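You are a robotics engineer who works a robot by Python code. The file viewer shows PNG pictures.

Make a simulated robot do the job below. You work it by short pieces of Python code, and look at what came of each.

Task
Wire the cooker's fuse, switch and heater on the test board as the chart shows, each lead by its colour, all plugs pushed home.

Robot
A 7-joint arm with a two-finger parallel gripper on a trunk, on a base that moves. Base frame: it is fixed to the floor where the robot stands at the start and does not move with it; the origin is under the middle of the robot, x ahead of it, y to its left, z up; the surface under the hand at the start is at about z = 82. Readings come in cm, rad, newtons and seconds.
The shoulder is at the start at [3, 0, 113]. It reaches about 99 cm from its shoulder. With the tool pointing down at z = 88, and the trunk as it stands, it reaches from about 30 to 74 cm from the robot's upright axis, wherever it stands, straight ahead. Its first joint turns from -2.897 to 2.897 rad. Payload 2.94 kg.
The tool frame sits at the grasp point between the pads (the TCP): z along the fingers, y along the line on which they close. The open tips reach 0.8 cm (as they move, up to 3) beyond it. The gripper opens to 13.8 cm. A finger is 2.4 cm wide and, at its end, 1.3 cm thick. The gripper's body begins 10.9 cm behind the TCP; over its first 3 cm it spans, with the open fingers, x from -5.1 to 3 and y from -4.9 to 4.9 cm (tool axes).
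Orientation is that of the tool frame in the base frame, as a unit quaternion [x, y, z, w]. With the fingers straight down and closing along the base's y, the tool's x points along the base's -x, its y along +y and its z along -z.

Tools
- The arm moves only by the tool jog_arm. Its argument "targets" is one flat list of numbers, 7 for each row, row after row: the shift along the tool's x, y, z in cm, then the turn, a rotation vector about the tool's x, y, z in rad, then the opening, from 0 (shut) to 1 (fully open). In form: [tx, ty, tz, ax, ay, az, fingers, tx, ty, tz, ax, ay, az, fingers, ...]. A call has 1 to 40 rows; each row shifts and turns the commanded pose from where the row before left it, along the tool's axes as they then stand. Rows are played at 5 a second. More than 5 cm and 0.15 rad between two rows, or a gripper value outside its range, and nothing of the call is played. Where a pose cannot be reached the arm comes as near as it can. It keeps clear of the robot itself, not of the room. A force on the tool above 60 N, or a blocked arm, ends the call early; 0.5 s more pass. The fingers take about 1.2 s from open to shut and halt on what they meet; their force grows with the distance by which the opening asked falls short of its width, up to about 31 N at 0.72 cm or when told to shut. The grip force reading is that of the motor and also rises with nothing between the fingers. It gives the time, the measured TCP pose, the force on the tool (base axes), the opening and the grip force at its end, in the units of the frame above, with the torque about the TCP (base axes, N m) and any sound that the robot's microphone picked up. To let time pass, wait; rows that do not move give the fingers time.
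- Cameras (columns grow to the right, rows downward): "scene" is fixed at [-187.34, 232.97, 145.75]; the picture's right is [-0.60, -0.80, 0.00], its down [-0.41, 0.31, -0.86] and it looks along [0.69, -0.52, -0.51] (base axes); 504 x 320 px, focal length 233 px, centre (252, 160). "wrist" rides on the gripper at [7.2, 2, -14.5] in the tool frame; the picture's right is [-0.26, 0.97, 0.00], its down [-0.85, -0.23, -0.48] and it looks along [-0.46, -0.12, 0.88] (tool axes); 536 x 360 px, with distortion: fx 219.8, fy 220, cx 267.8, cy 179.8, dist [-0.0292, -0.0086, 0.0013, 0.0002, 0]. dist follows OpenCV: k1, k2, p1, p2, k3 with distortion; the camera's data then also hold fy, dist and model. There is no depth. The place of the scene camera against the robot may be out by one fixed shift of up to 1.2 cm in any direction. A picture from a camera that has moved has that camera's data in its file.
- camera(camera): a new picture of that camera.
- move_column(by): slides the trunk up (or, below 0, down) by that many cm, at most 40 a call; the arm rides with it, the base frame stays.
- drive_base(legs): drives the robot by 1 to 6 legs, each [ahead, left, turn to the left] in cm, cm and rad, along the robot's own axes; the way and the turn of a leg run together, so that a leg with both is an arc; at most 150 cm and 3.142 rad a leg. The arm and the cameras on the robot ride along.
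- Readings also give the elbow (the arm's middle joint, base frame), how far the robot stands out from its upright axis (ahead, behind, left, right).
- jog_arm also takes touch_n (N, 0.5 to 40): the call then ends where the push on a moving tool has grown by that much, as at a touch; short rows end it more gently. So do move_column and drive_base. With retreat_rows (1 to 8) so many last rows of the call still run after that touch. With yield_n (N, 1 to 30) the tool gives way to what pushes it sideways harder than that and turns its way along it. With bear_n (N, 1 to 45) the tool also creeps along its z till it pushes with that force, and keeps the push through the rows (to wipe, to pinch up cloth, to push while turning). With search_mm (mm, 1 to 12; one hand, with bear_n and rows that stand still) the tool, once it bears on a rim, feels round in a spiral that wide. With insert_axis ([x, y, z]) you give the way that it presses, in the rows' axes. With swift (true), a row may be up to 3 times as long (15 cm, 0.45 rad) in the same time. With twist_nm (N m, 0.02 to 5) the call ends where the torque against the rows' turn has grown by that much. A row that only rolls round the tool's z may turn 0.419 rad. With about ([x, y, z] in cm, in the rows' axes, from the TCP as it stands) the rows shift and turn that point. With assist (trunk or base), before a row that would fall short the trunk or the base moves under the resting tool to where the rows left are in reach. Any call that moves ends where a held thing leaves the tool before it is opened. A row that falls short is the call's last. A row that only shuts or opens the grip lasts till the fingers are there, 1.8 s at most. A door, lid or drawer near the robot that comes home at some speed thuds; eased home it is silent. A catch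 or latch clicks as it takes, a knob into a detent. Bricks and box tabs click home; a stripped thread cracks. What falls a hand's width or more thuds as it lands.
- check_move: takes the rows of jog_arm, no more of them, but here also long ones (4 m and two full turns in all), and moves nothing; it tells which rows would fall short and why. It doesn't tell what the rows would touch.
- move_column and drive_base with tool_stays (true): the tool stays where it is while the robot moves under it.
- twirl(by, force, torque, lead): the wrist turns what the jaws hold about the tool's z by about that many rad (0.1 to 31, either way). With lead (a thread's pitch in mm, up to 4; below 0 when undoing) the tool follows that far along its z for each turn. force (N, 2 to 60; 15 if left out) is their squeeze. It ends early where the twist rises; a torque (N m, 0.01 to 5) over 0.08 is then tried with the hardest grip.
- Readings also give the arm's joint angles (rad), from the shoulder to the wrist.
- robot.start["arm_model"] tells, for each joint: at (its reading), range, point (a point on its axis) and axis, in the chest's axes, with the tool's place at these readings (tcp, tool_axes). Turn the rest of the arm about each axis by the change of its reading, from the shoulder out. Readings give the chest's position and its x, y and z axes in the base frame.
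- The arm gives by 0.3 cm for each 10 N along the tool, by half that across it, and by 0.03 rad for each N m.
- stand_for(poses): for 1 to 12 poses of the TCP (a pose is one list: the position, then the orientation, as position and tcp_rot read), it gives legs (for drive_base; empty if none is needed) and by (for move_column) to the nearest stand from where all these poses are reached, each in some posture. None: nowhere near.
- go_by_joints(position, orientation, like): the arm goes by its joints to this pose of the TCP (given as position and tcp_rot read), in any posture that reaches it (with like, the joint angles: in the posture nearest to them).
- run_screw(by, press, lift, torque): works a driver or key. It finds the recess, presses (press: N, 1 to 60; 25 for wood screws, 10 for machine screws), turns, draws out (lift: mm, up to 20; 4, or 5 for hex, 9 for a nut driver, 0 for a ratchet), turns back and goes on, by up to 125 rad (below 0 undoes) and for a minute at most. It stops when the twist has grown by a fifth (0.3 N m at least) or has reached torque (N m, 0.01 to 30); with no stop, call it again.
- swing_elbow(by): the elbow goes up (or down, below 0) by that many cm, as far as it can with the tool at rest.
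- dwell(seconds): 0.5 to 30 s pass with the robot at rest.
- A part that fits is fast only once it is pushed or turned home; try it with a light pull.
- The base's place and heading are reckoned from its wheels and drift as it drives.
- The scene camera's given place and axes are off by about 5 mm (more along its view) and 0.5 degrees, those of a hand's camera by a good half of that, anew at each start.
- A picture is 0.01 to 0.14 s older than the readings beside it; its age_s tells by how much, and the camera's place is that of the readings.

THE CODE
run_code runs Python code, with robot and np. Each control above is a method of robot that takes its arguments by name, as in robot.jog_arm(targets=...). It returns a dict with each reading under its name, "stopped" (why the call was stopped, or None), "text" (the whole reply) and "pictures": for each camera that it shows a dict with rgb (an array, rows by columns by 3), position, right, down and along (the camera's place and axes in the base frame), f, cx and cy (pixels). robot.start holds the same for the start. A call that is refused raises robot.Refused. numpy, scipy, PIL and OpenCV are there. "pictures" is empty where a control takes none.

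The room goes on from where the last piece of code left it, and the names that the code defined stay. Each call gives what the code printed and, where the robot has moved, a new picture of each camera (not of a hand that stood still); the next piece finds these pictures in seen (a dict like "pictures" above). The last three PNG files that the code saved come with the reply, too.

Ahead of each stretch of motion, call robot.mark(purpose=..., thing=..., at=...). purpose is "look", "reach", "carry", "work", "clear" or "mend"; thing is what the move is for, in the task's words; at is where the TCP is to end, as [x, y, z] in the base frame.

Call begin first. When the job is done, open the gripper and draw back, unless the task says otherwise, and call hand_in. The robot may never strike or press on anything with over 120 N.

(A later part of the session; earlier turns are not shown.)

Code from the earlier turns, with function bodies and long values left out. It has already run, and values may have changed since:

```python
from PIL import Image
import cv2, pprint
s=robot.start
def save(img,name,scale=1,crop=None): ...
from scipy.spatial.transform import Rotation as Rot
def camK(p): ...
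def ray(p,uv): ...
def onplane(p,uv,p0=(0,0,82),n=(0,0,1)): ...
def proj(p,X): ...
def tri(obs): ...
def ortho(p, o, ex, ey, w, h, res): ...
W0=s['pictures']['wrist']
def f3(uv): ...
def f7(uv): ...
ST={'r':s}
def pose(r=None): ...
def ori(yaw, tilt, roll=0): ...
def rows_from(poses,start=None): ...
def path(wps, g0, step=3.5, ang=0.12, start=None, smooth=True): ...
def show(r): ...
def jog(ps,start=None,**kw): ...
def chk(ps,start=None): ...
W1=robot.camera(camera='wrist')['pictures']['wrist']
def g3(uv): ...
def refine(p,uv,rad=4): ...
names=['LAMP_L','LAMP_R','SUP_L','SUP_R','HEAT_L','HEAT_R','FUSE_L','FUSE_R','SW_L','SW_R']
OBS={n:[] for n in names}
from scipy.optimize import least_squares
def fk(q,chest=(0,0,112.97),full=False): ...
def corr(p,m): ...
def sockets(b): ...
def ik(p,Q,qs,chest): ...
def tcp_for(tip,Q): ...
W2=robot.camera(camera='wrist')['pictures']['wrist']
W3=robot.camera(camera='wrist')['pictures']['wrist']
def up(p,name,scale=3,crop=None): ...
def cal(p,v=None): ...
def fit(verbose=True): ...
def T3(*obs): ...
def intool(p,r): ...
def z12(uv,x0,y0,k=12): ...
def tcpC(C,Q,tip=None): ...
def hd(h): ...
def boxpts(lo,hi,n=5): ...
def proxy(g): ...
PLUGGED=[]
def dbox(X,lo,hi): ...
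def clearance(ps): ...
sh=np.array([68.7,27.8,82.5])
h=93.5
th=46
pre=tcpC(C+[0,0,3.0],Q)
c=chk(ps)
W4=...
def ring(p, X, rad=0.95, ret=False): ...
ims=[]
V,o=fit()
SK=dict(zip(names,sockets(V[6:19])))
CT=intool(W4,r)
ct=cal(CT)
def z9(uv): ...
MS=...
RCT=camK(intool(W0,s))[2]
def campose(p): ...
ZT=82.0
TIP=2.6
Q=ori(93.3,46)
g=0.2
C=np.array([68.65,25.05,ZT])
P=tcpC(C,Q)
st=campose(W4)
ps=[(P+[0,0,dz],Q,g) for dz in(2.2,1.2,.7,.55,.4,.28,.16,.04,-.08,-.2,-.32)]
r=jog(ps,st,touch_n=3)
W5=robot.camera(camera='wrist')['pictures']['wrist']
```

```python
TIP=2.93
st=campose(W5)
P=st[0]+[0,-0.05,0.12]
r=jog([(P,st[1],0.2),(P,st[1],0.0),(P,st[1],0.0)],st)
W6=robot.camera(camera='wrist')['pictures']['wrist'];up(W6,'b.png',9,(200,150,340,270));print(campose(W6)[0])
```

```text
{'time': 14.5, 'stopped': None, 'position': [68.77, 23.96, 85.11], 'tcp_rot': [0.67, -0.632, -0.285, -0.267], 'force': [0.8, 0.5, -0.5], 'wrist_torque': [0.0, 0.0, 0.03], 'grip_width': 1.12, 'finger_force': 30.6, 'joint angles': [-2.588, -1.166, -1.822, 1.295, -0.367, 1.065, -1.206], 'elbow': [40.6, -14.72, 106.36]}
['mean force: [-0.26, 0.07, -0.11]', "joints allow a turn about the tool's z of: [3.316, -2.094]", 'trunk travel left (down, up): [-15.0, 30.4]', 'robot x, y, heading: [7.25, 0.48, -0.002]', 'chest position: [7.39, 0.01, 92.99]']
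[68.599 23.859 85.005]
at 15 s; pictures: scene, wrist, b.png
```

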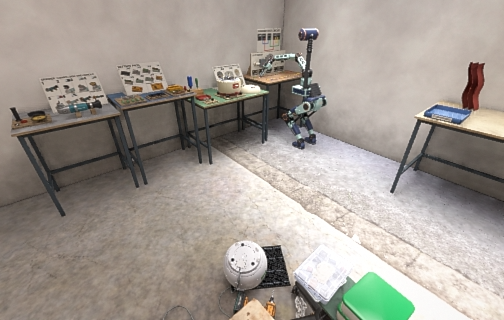

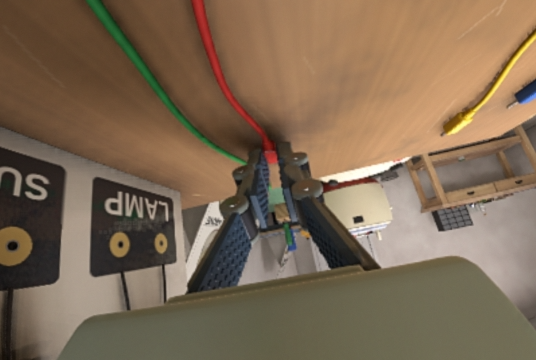

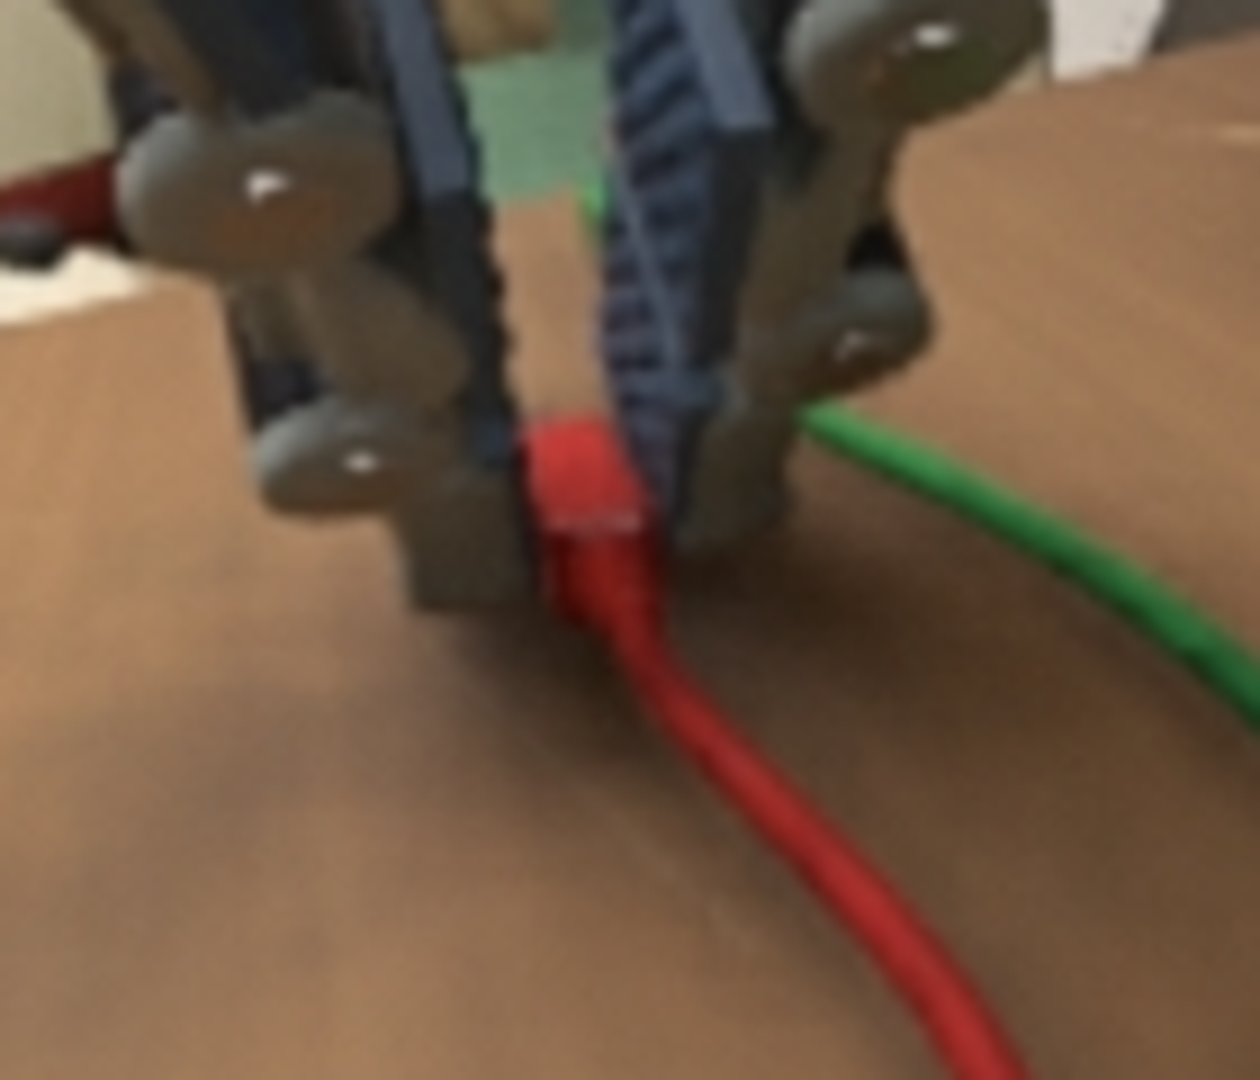

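```python
t6,Q6=campose(W6)
t6=(t6*2+np.array(r['position']))/3
PIN=Q6.inv().apply(np.array([68.47,28.5,82.6])-t6);print(PIN);PIN[1]=0
YAW=np.degrees(V[8]);N=hd(YAW)
def at_socket(n,d,th,pin=None): 
    Q=ori(YAW,th);return SK[n]-d*N-Q.apply(PIN if pin is None else pin),Q
P1,Q1=at_socket('SUP_R',1.5,46)
ps=path([(t6+[0,-0.7,3.5],ori(88,46),0),((70.5,16,90.5),ori(40,46),0),(P1,Q1,0)],0,start=(t6,Q6),step=2.5)
print(len(ps),P1);clearance(ps);chk(ps,(t6,Q6))
P2,_=at_socket('SUP_R',-1.3,46);clearance([(P2,Q1,0.12)])
Qn=ori(-87,40);Pn=tcpC((72.8,-35.7,82.1),Qn)
later=[ps[3],ps[8],ps[-1],(P2,Q1,0),(P2-5*N+[0,0,4],Q1,0.2),((68,-12,95),ori(-40,42),.2),(Pn+[0,0,3],Qn,.2),(Pn,Qn,.2),(Pn+[0,0,5],Qn,.2),at_socket('FUSE_L',0,40)+(0,)]
chk(later,(t6,Q6))
```

```text
[-1.45  -0.093  5.011]
14 [75.641 11.713 90.438]
clear: [('tip-table', 1.7), ('tip-supply', 2.4), ('tip-board', 3.2), ('body-supply', 3.4), ('tip-heater', 3.7), ('link-bulb', 3.8), ('link-supply', 3.8)]
every row is in reach
clear: [('tip-board', 0.5), ('tip-supply', 0.6), ('link-supply', 1.3), ('tip-heater', 1.8), ('body-supply', 3.4), ('link-heater', 3.5), ('tip-table', 5.5)]
every row is in reach
at 15 s; pictures: scene, wrist
```

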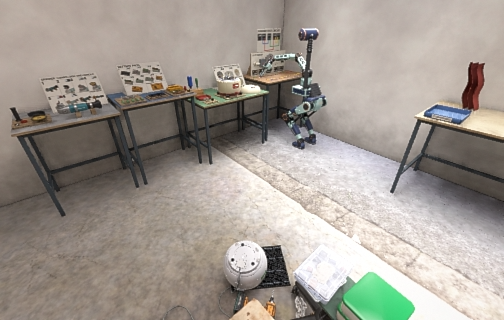

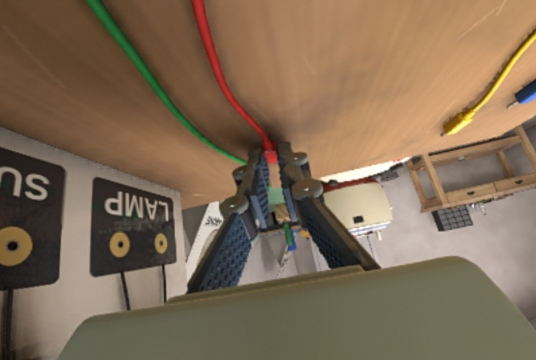

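```python
robot.mark(purpose='carry',thing='red lead, plug to SUPPLY right',at=[float(x) for x in P2])
r=jog(ps,(t6,Q6))
def snap():
    global Wn
    Wn=robot.camera(camera='wrist')['pictures']['wrist'];return Wn
W7=snap();print(campose(W7)[0],campose(W7)[1].as_quat(),Q1.as_quat())
up(W7,'a.png');up(W7,'b.png',9,(200,150,340,270))
```

```text
{'time': 18.3, 'stopped': None, 'position': [75.6, 11.67, 90.45], 'tcp_rot': [-0.025, 0.92, 0.009, 0.391], 'force': [0.0, -0.2, -0.5], 'wrist_torque': [0.01, 0.0, 0.01], 'grip_width': 1.12, 'finger_force': 30.6, 'joint angles': [-2.786, -0.45, -2.398, 1.789, -1.218, 0.435, 1.152], 'elbow': [27.89, -4.07, 124.23]}
["joints allow a turn about the tool's z of: [1.92, -4.189]", 'trunk travel left (down, up): [-15.0, 30.4]', 'robot x, y, heading: [7.25, 0.48, -0.002]', 'chest position: [7.39, 0.01, 93.0]']
[75.744 11.617 90.398] [-0.026  0.92   0.01   0.39 ] [-0.028  0.92   0.012  0.391]
at 18 s; pictures: scene, wrist, a.png, b.png
```

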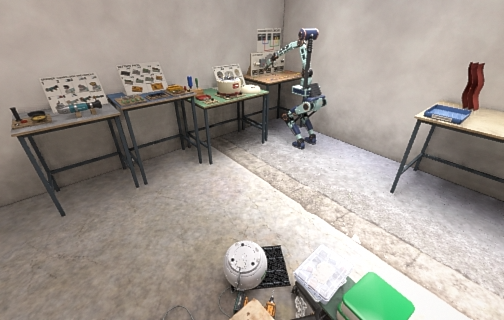

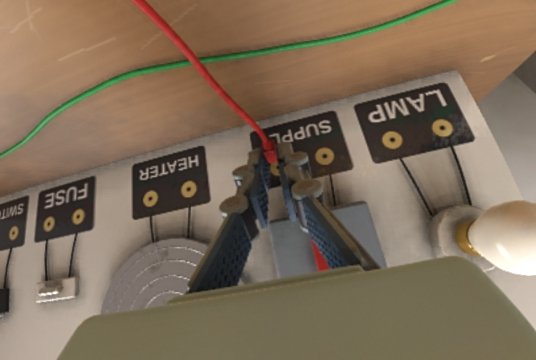

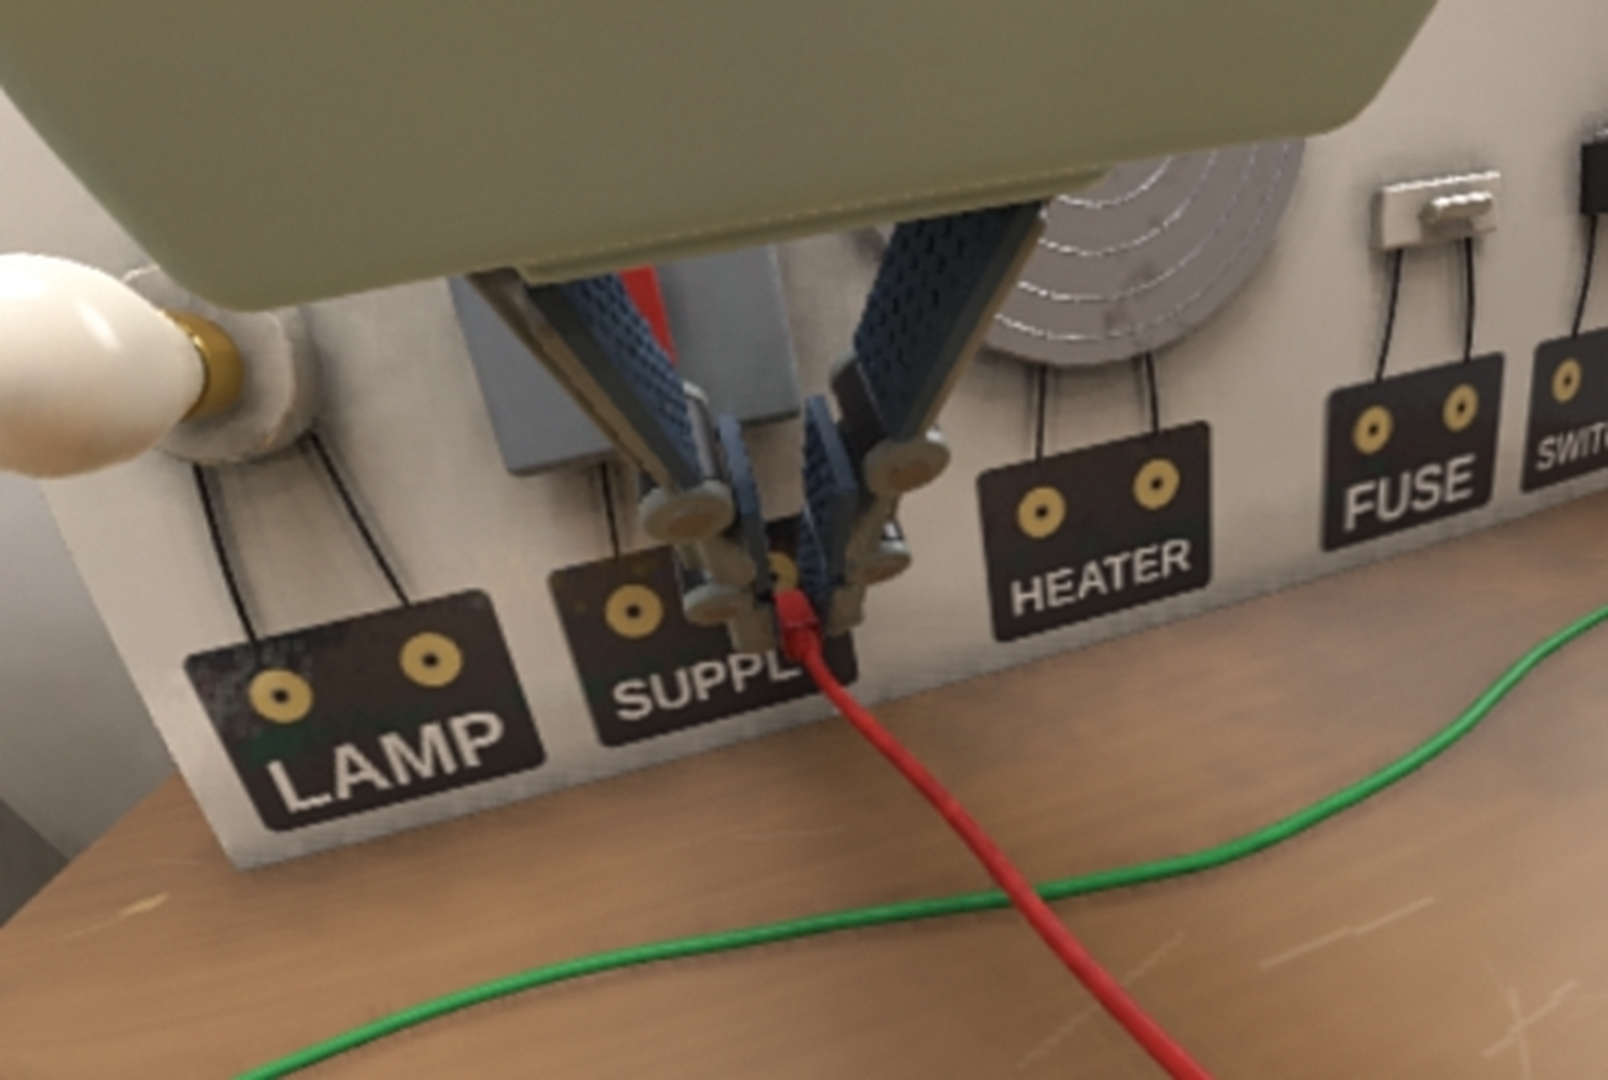

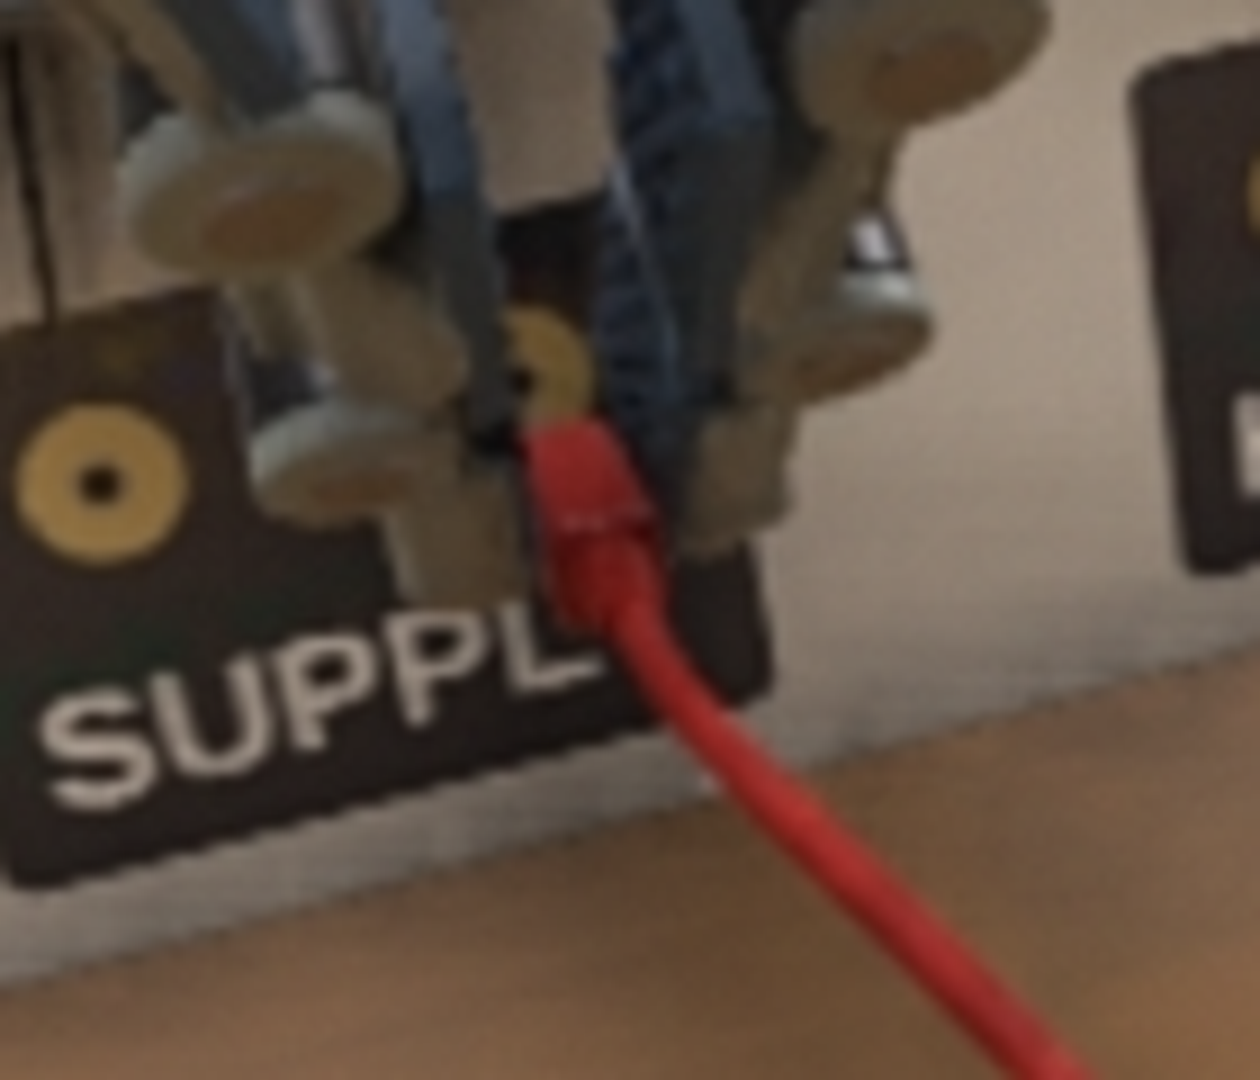

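```python
def addview(p,ns):
    for n in ns:
        uv,rr,d,im=ring(p,SK[n],ret=True);OBS[n].append((p,uv));print(n,round(rr,2),d,end='; ')
    print()
def nud(c,e):
    o=dict(c);o['position']=c['position']+e[:3];Rz=Rot.from_rotvec(e[3:6]).as_matrix()
    for k in('right','down','along'): o[k]=Rz@c[k]
    return o
NUD={}
def fit2():
    global V,SK,YAW,N
    views=[];
    for n in names:
        for p,uv in OBS[n]:
            if not any(p is q for q in views): views.append(p)
    data=[([i for i,n in enumerate(names) for p,uv in OBS[n] if p is q],np.array([uv for n in names for p,uv in OBS[n] if p is q])) for q in views]
    def res(v):
        S=sockets(v[6:19]);e=[]
        for k,(q,(idx,uv)) in enumerate(zip(views,data)):
            x=v[22+6*k:28+6*k]
            e+=list(((proj(nud(cal(q,v),x),S[idx])-uv)/0.15).ravel())
        ne=len(e)
        for k in range(len(views)):
            x=v[22+6*k:28+6*k];e+=list(x[:3]/0.06)+list(x[3:]/0.0012)
        e+=list(v[:3]/0.25)+list(v[3:6]/0.005)+list(v[19:21]/0.3)+[v[21]/0.005]
        d=-np.diff(v[9:19])[::2];e+=list((d-d.mean())/0.005);res.ne=ne
        return np.array(e)
    o=least_squares(res,np.r_[V[:22],np.zeros(6*len(views))],loss='soft_l1',f_scale=2,x_scale='jac');V=o.x[:22]
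    for k,q in enumerate(views): NUD[id(q)]=o.x[22+6*k:28+6*k]
    SK=dict(zip(names,sockets(V[6:19])));YAW=np.degrees(V[8]);N=hd(YAW)
    C=np.linalg.inv(o.jac.T@o.jac);print('mount',V[:3],V[3:6]*1000,'board',V[6:19],'yaw',YAW,'\nsd',np.sqrt(np.diag(C))[:10],'rms px',np.sqrt(np.mean(o.fun[:res.ne]**2))*.15,'last nudge',o.x[-6:])
def best(p): return nud(cal(p),NUD.get(id(p),np.zeros(6)))
addview(W5,['LAMP_L','LAMP_R'])
addview(W7,['LAMP_L','LAMP_R','SUP_L','HEAT_L','HEAT_R','FUSE_L','FUSE_R','SW_L'])
fit2()
def toolof(p):
    # tool pose that belongs to the picture, with its nudge
    return campose(nud(p,NUD.get(id(p),np.zeros(6))))
def overlay(p,segs,name,crop=(235,170,295,230),k=18,cam=None):
    im=Image.fromarray(np.ascontiguousarray(p['rgb'][::-1,::-1])).crop(crop);im=np.array(im.resize((im.width*k,im.height*k),Image.BICUBIC))
    im=np.clip(255*(im/255.)**0.7,0,255).astype(np.uint8)
    for X,col in segs:
        uv=(np.array([535,359])-proj(cam or best(p),X)-crop[:2]+.5)*k-.5
        cv2.polylines(im,[np.round(uv*16).astype(np.int32)],False,col,1,cv2.LINE_AA,4)
        if len(uv)==1: cv2.circle(im,tuple(np.round(uv[0]).astype(int)),4,col,1)
    if name: Image.fromarray(im).save(name)
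    return im
def plugsegs(tipp,a,w=1.2,L=2.65,pl=1.3,col=(0,255,255)):
    a=np.array(a,float);s_=np.cross([0,0,1],a);s_/=np.linalg.norm(s_);u=np.cross(a,s_);sh=tipp-a*pl;re=sh-a*L;h=w/2
    sq=lambda c:np.array([c+h*(i*s_+j*u) for i,j in[(1,1),(-1,1),(-1,-1),(1,-1),(1,1)]])
    return [(sq(re),col),(np.array([re+h*(s_+u),sh+h*(s_+u),sh+h*(u-s_),re+h*(u-s_)]),col),(np.array([tipp,re-1.3*a]),(255,255,0)),(np.array([tipp]),(255,255,255))]
t7,Q7=toolof(W7);print(t7)
AXT=Q6.inv().apply(hd(93.3))
tip7=t7+Q7.apply(PIN);a7=Q7.apply(AXT)
print('tip',tip7,'axis',a7,'socket',SK['SUP_R'],'hit',tip7+a7*((SK['SUP_R']-tip7)@N)/(a7@N))
overlay(W7,plugsegs(tip7,a7)+[(np.array([SK['SUP_R']]),(0,255,0))],'a.png')
t4,Q4=toolof(W4)
tip4,e=tri([(best(W4),z9((565,670))),(best(W2),z12((808,318),35,300))]);print(tip4,e)
re4,e=tri([(best(W4),z9((655,930))),(best(W2),z12((1260,192),35,300))]);print(re4,e)
overlay(W4,plugsegs(tip4,(tip4-re4)/np.linalg.norm(tip4-re4)),'b.png',(240,210,300,270))
```

```text
LAMP_L 0.96 [ 0.005 -0.079 -0.016]; LAMP_R 0.93 [ 0.006 -0.104 -0.035]; 
LAMP_L 0.95 [ 0.011 -0.179 -0.044]; LAMP_R 0.96 [ 0.012 -0.2   -0.029]; SUP_L 0.98 [ 0.012 -0.203 -0.031]; HEAT_L 0.97 [ 0.016 -0.255 -0.041]; HEAT_R 0.97 [ 0.016 -0.265 -0.046]; FUSE_L 0.97 [ 0.02  -0.327 -0.055]; FUSE_R 0.98 [ 0.021 -0.338 -0.066]; SW_L 0.99 [ 0.024 -0.385 -0.048]; 
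mount [-0.264  0.303 -0.217] [ 1.492 -1.421 -3.48 ] board [ 82.251  88.129   0.061  28.274  23.473  16.817  12.019   1.858  -2.941 -13.144 -17.943 -24.668 -29.467] yaw 3.507377988488106 
sd [0.076 0.12  0.057 0.001 0.002 0.001 0.077 0.135 0.002 0.074] rms px 0.06722581067129406 last nudge [ 0.017  0.002 -0.015  0.    -0.     0.   ]
[75.692 11.651 90.403]
tip [80.294 11.907 87.962] axis [ 0.999  0.054 -0.   ] socket [81.514 12.019 88.129] hit [81.517 11.974 87.961]
[68.402 28.368 82.767] [0.002, 0.002]
[68.657 23.269 82.77 ] [0.019, 0.019]
at 18 s; pictures: a.png, b.png
```

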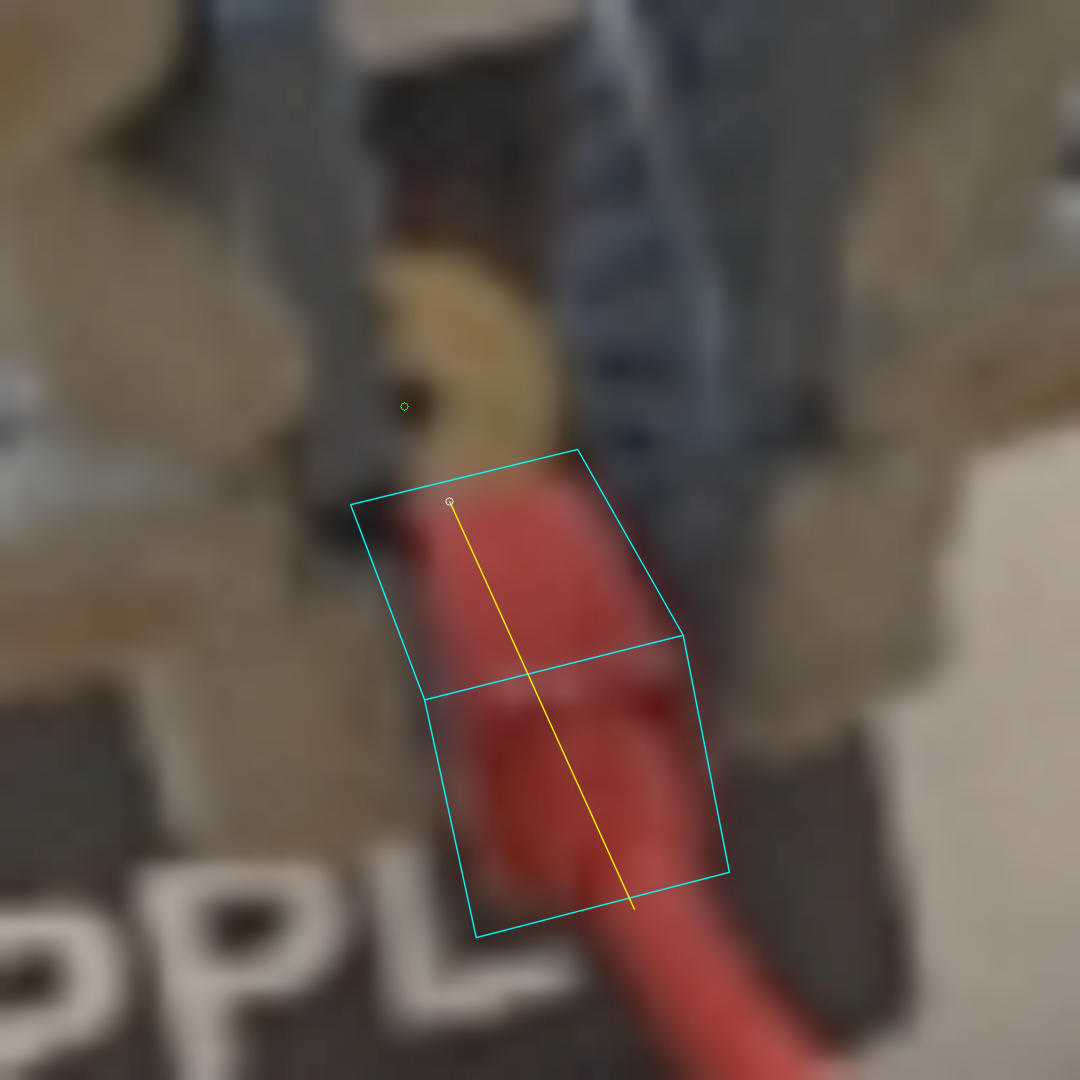

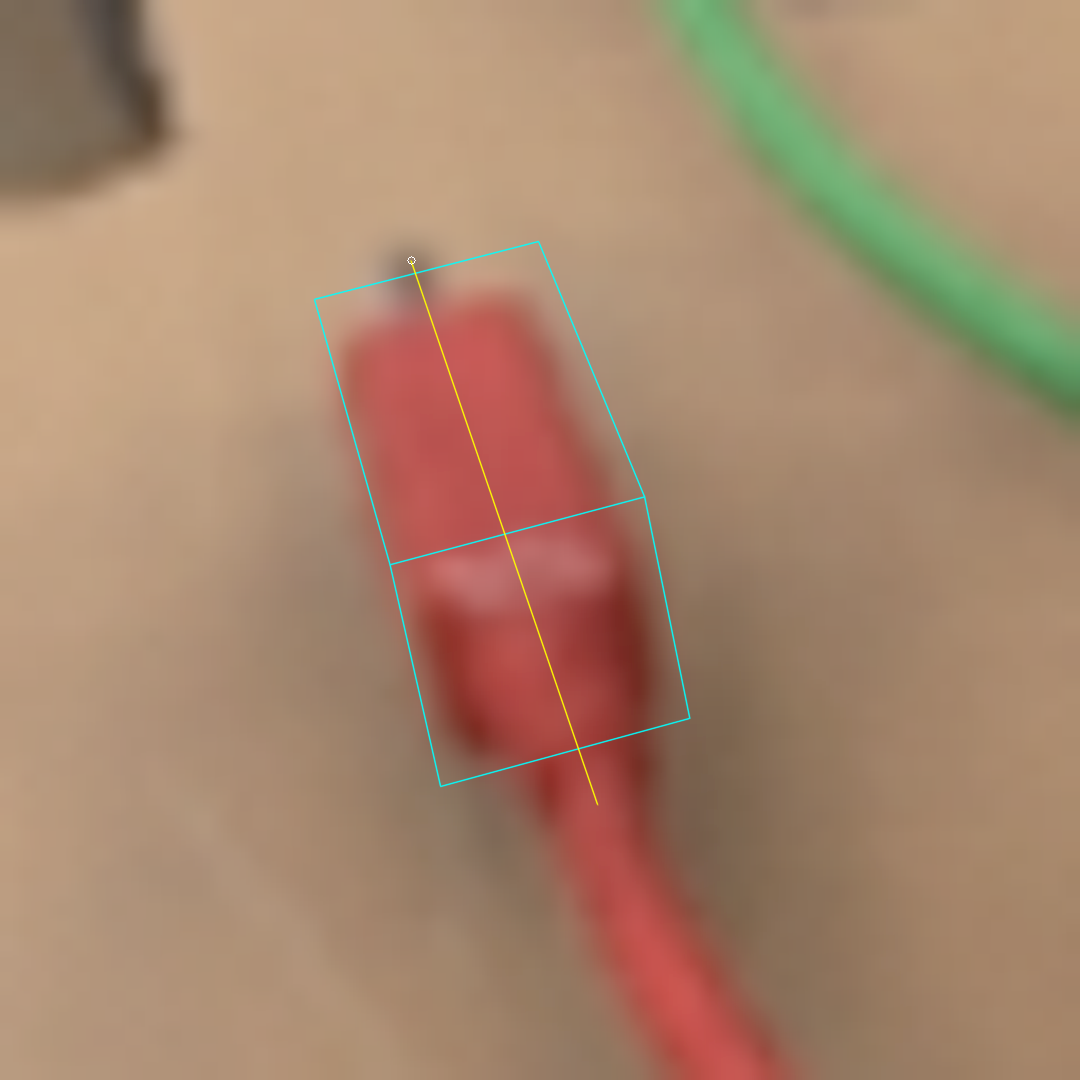

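```python
S_=np.cross([0,0,1],N)
st=(t7,Q7);Qi=ori(YAW,46)
base=t7+0.12*S_+[0,0,0.11]+ (Q7.apply(PIN)-Qi.apply(PIN))
robot.mark(purpose='work',thing='red lead, plug into SUPPLY right',at=[float(x) for x in base+2.55*N])
ps=[(base+d*N,Qi,0) for d in [0.4,0.8]+list(np.arange(1.0,3.01,0.15))]
r=jog(ps,st,touch_n=10)
W8=snap();t8,Q8=campose(W8);print('advance',(t8-t7)@N,(t8-t7)@S_,(t8-t7)[2])
up(W8,'b.png',9,(200,150,340,270))
```

```text
{'time': 21.8, 'stopped': "stopped in row 15: the force on the tool changed by as much as was asked; the commanded pose now lies on the row's line, as far along as the tool got", 'position': [77.83, 11.89, 90.61], 'tcp_rot': [-0.025, 0.921, 0.011, 0.389], 'force': [-2.6, -2.2, 1.5], 'wrist_torque': [-0.04, 0.04, -0.07], 'grip_width': 1.12, 'finger_force': 31.7, 'joint angles': [-2.606, -0.656, -2.068, 1.695, -1.415, 0.651, 1.171], 'elbow': [31.61, -9.22, 120.58]}
["joints allow a turn about the tool's z of: [1.92, -4.189]", 'trunk travel left (down, up): [-15.0, 30.4]', 'robot x, y, heading: [7.26, 0.48, -0.002]', 'chest position: [7.23, 0.05, 92.95]', "stopped in row 15: the force on the tool changed by as much as was asked; the commanded pose now lies on the row's line, as far along as the tool got"]
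advance 2.185343025442786 0.019828620646176024 0.16485625432729023
at 22 s; pictures: scene, wrist, b.png
```

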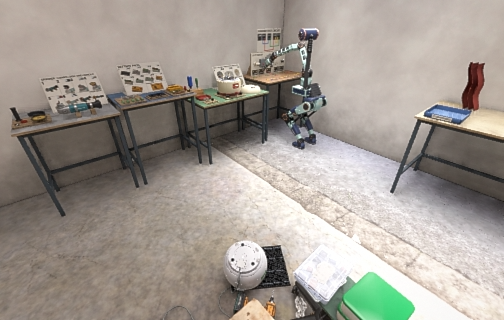

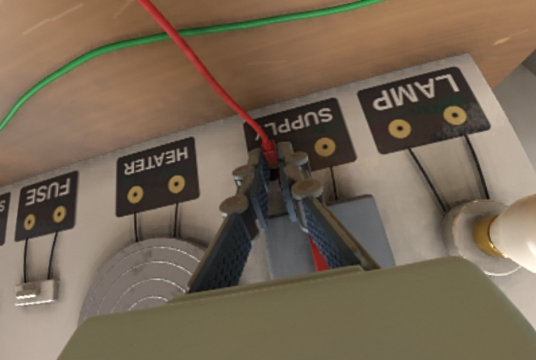

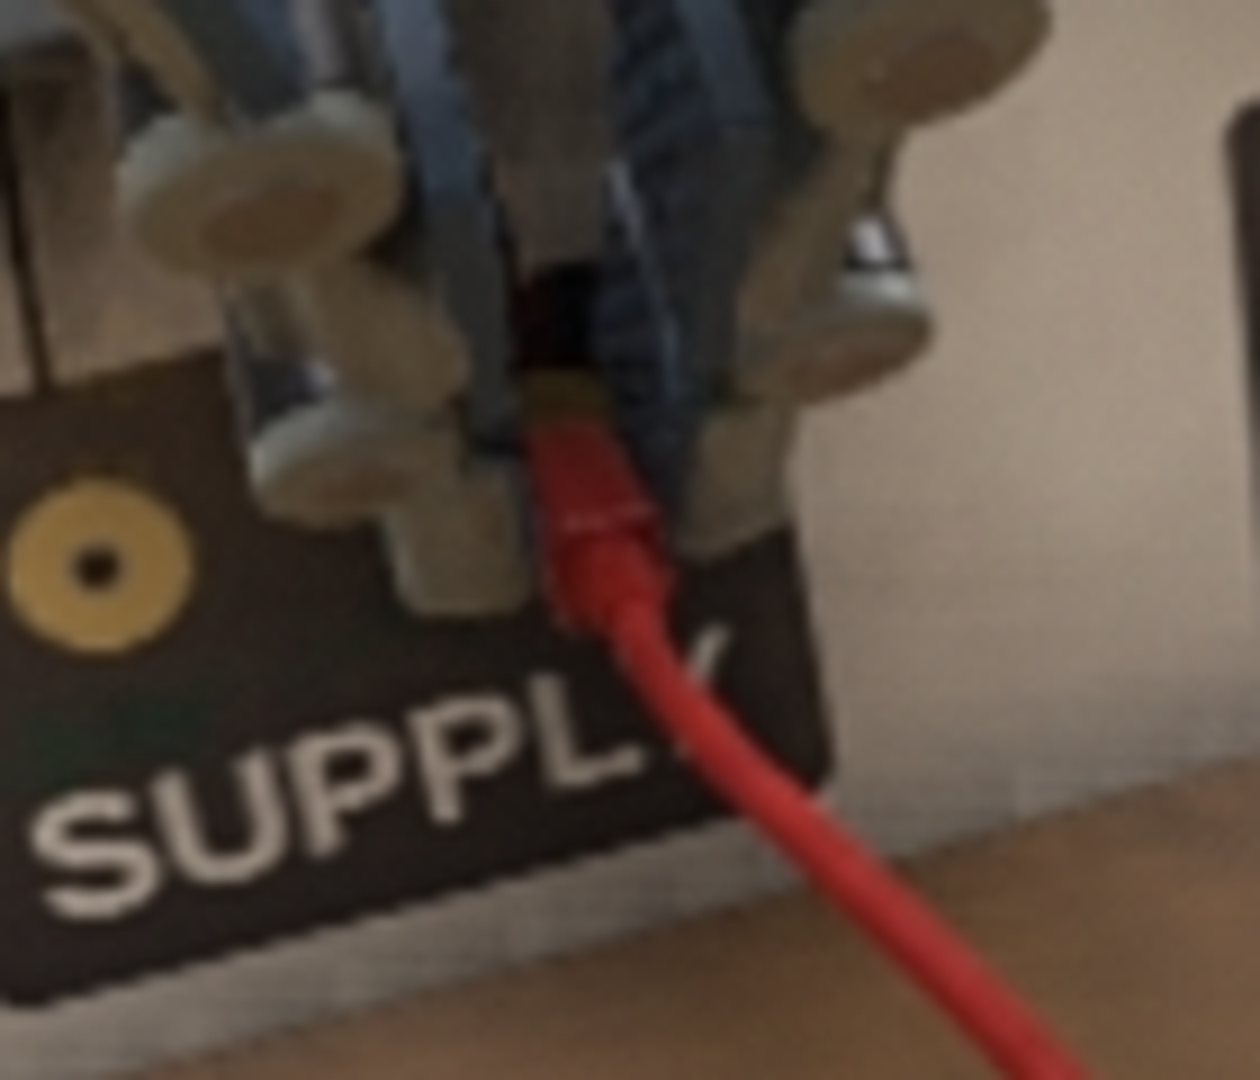

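```python
def pnp(p,ns,verbose=True):
    # nudge of this picture from the rings it shows
    uv=np.array([ring(p,SK[n]) for n in ns]);S=np.array([SK[n] for n in ns])
    f=lambda x:np.r_[((proj(nud(cal(p),x),S)-uv)/0.1).ravel(),x[:3]/0.1,x[3:]/0.0012]
    o=least_squares(f,np.zeros(6),loss='soft_l1',f_scale=2,x_scale='jac');NUD[id(p)]=o.x;KEEP.append(p)
    if verbose: print('nudge',o.x[:3],o.x[3:]*1000,'rms',np.sqrt(np.mean(o.fun[:-6]**2))*.1)
    return toolof(p)
KEEP=[]
vis=['LAMP_L','LAMP_R','SUP_L','HEAT_L','HEAT_R','FUSE_L','FUSE_R']
t8,Q8=pnp(W8,vis)
def rel(t,Q,n,pin=None):
    d=t+Q.apply(PIN if pin is None else pin)-SK[n];return np.array([d@N,d@S_,d[2]])
print('pin depth/side/up',rel(t8,Q8,'SUP_R'))
ps=[(t8+d*N-0.03*S_,Q8,0) for d in np.arange(0.1,1.11,0.1)]
r=jog(ps,(t8,Q8),touch_n=18)
W9=snap();t9,Q9=pnp(W9,vis);print('pin depth/side/up',rel(t9,Q9,'SUP_R'))
up(W9,'b.png',9,(200,150,340,270))
```

```text
nudge [ 0.042  0.089 -0.063] [-2.208  0.017 -1.626] rms 0.06880413932610384
pin depth/side/up [ 0.993  0.032 -0.086]
{'time': 24.1, 'stopped': None, 'position': [78.38, 11.95, 90.38], 'tcp_rot': [-0.029, 0.921, 0.013, 0.387], 'force': [-15.1, -1.6, -0.2], 'wrist_torque': [-0.06, 0.31, -0.1], 'grip_width': 1.12, 'finger_force': 31.1, 'joint angles': [-2.609, -0.674, -2.066, 1.676, -1.412, 0.653, 1.145], 'elbow': [32.24, -9.48, 120.01]}
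["joints allow a turn about the tool's z of: [1.92, -4.014]", 'trunk travel left (down, up): [-15.0, 30.4]', 'robot x, y, heading: [7.24, 0.48, -0.002]', 'chest position: [7.12, -0.08, 92.97]', 'heard: snap']
nudge [0.073 0.035 0.056] [-1.744 -0.313 -1.865] rms 0.07202291827431546
pin depth/side/up [ 1.45   0.036 -0.089]
at 24 s; pictures: scene, wrist, b.png
```

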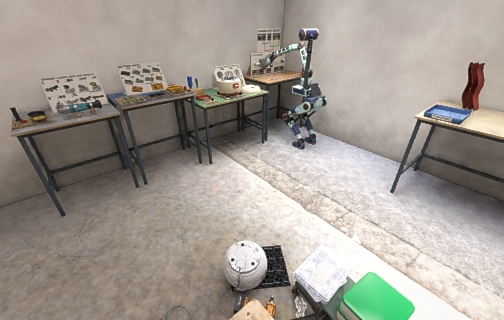

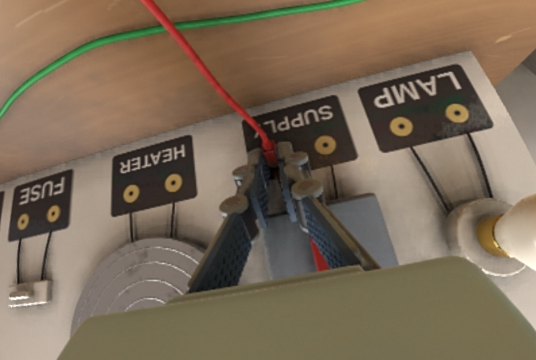

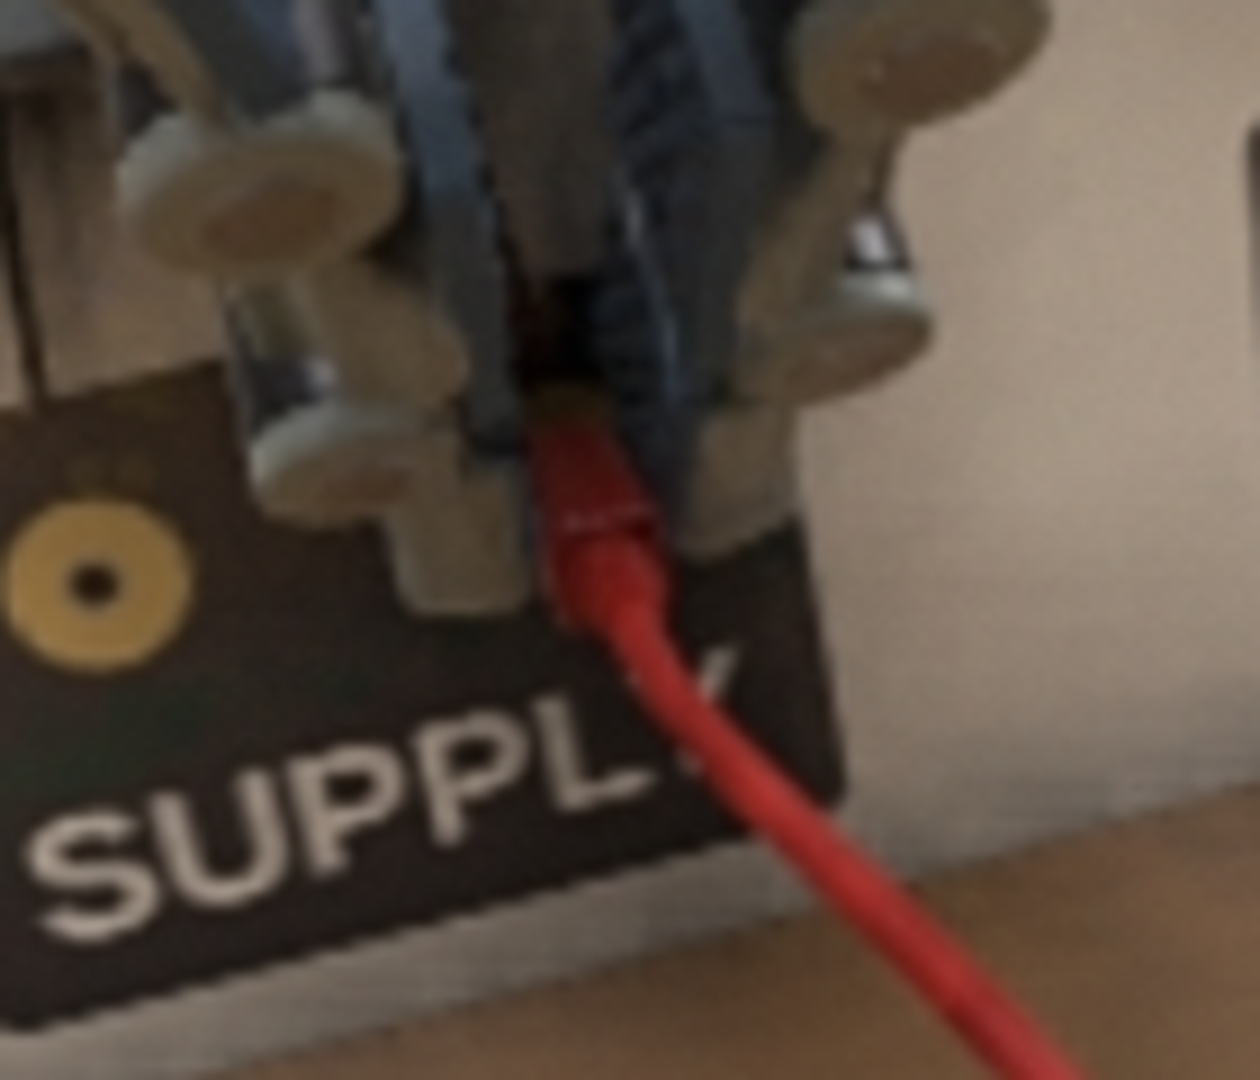

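```python
def relrows(steps,Q,g):
    # steps: world shifts; orientation stays
    out=[]
    for i,d in enumerate(steps):
        gi=g[i] if hasattr(g,'__len__') else g
        out+=[float(x) for x in Q.inv().apply(np.array(d,float))]+[0.,0.,0.,float(gi)]
    return out
def jr(steps,Q,g,**kw):
    r=robot.jog_arm(targets=relrows(steps,Q,g),**kw);ST['r']=r;show(r);return r
Z3=np.zeros(3)
r=jr([-0.4*N,-0.3*N,-0.1*N,Z3,Z3,Z3],Q8,0)
W10=snap();t10,Q10=pnp(W10,vis);print('pin depth/side/up',rel(t10,Q10,'SUP_R'))
```

```text
{'time': 25.4, 'stopped': None, 'position': [78.36, 11.94, 90.33], 'tcp_rot': [-0.03, 0.919, 0.015, 0.393], 'force': [2.6, 1.5, 1.0], 'wrist_torque': [0.04, -0.03, 0.03], 'grip_width': 1.12, 'finger_force': 31.2, 'joint angles': [-2.604, -0.663, -2.07, 1.693, -1.435, 0.635, 1.175], 'elbow': [31.99, -9.25, 120.45]}
['mean force: [1.73, 1.55, -0.14]', "joints allow a turn about the tool's z of: [1.92, -4.189]", 'trunk travel left (down, up): [-15.0, 30.4]', 'robot x, y, heading: [7.25, 0.48, -0.002]', 'chest position: [7.22, -0.05, 92.88]']
nudge [ 0.004  0.024 -0.076] [-1.95   0.096 -0.044] rms 0.05806942860928659
pin depth/side/up [ 1.453  0.037 -0.078]
at 25 s; pictures: scene, wrist
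```

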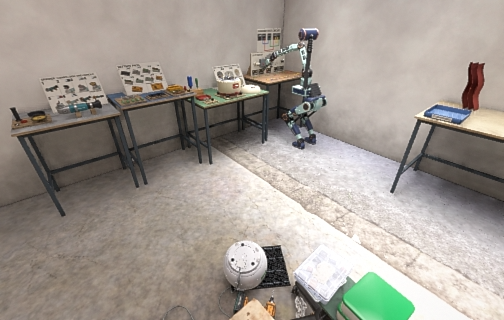

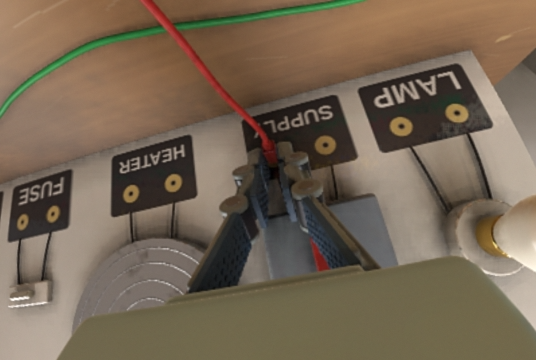

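```python
G=0.2
def release(t,Q,wps,thing,nxt,at,unload=0.12,**kw):
    # open, draw back along the fingers, and flow on
    back=t-3.2*Q.apply([0,0,1])-0.5*N
    ps=[(t+unload*N,Q,0.17),(t+unload*N,Q,G)]+path([(back,Q,G)]+wps,G,start=(t+unload*N,Q),**kw)
    clearance(ps[4:]);c=chk(ps,(t,Q))
    if 'every row' not in c['text']: return None
    k=4
    robot.mark(purpose='clear',thing=thing,at=[float(x) for x in ps[k-1][0]])
    robot.jog_arm(targets=rows_from(ps[:k],(t,Q)))
    robot.mark(purpose='reach',thing=nxt,at=[float(x) for x in at])
    return jog(ps[k:],ps[k-1][:2])
PLUGGED=['SUP_R']
r=release(t10,Q10,[((70.5,2,96),ori(-20,44),G),((69.5,-19,94.5),ori(-62,41),G)],'red lead, plug in SUPPLY right','red lead, right plug',(72.8,-34.5,85))
W11=snap();up(W11,'a.png')
```

```text
clear: [('tip-supply', 2.0), ('tip-SUP_R', 3.8), ('tip-heater', 4.6), ('tip-board', 6.3), ('link-supply', 6.7), ('tip-fs', 7.5), ('link-fs', 8.8)]
every row is in reach
{'time': 29.1, 'stopped': None, 'position': [69.24, -18.81, 94.46], 'tcp_rot': [0.484, 0.803, -0.18, 0.298], 'force': [-0.3, -0.7, -0.1], 'wrist_torque': [0.01, -0.02, 0.0], 'grip_width': 2.82, 'finger_force': 0.1, 'joint angles': [-2.391, -0.581, -2.138, 1.555, -1.248, 1.251, 1.641], 'elbow': [27.72, -12.27, 122.04]}
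["joints allow a turn about the tool's z of: [1.396, -4.538]", 'trunk travel left (down, up): [-15.0, 30.4]', 'robot x, y, heading: [7.25, 0.48, -0.002]', 'chest position: [7.2, -0.06, 92.92]']
at 29 s; pictures: scene, wrist, a.png
```

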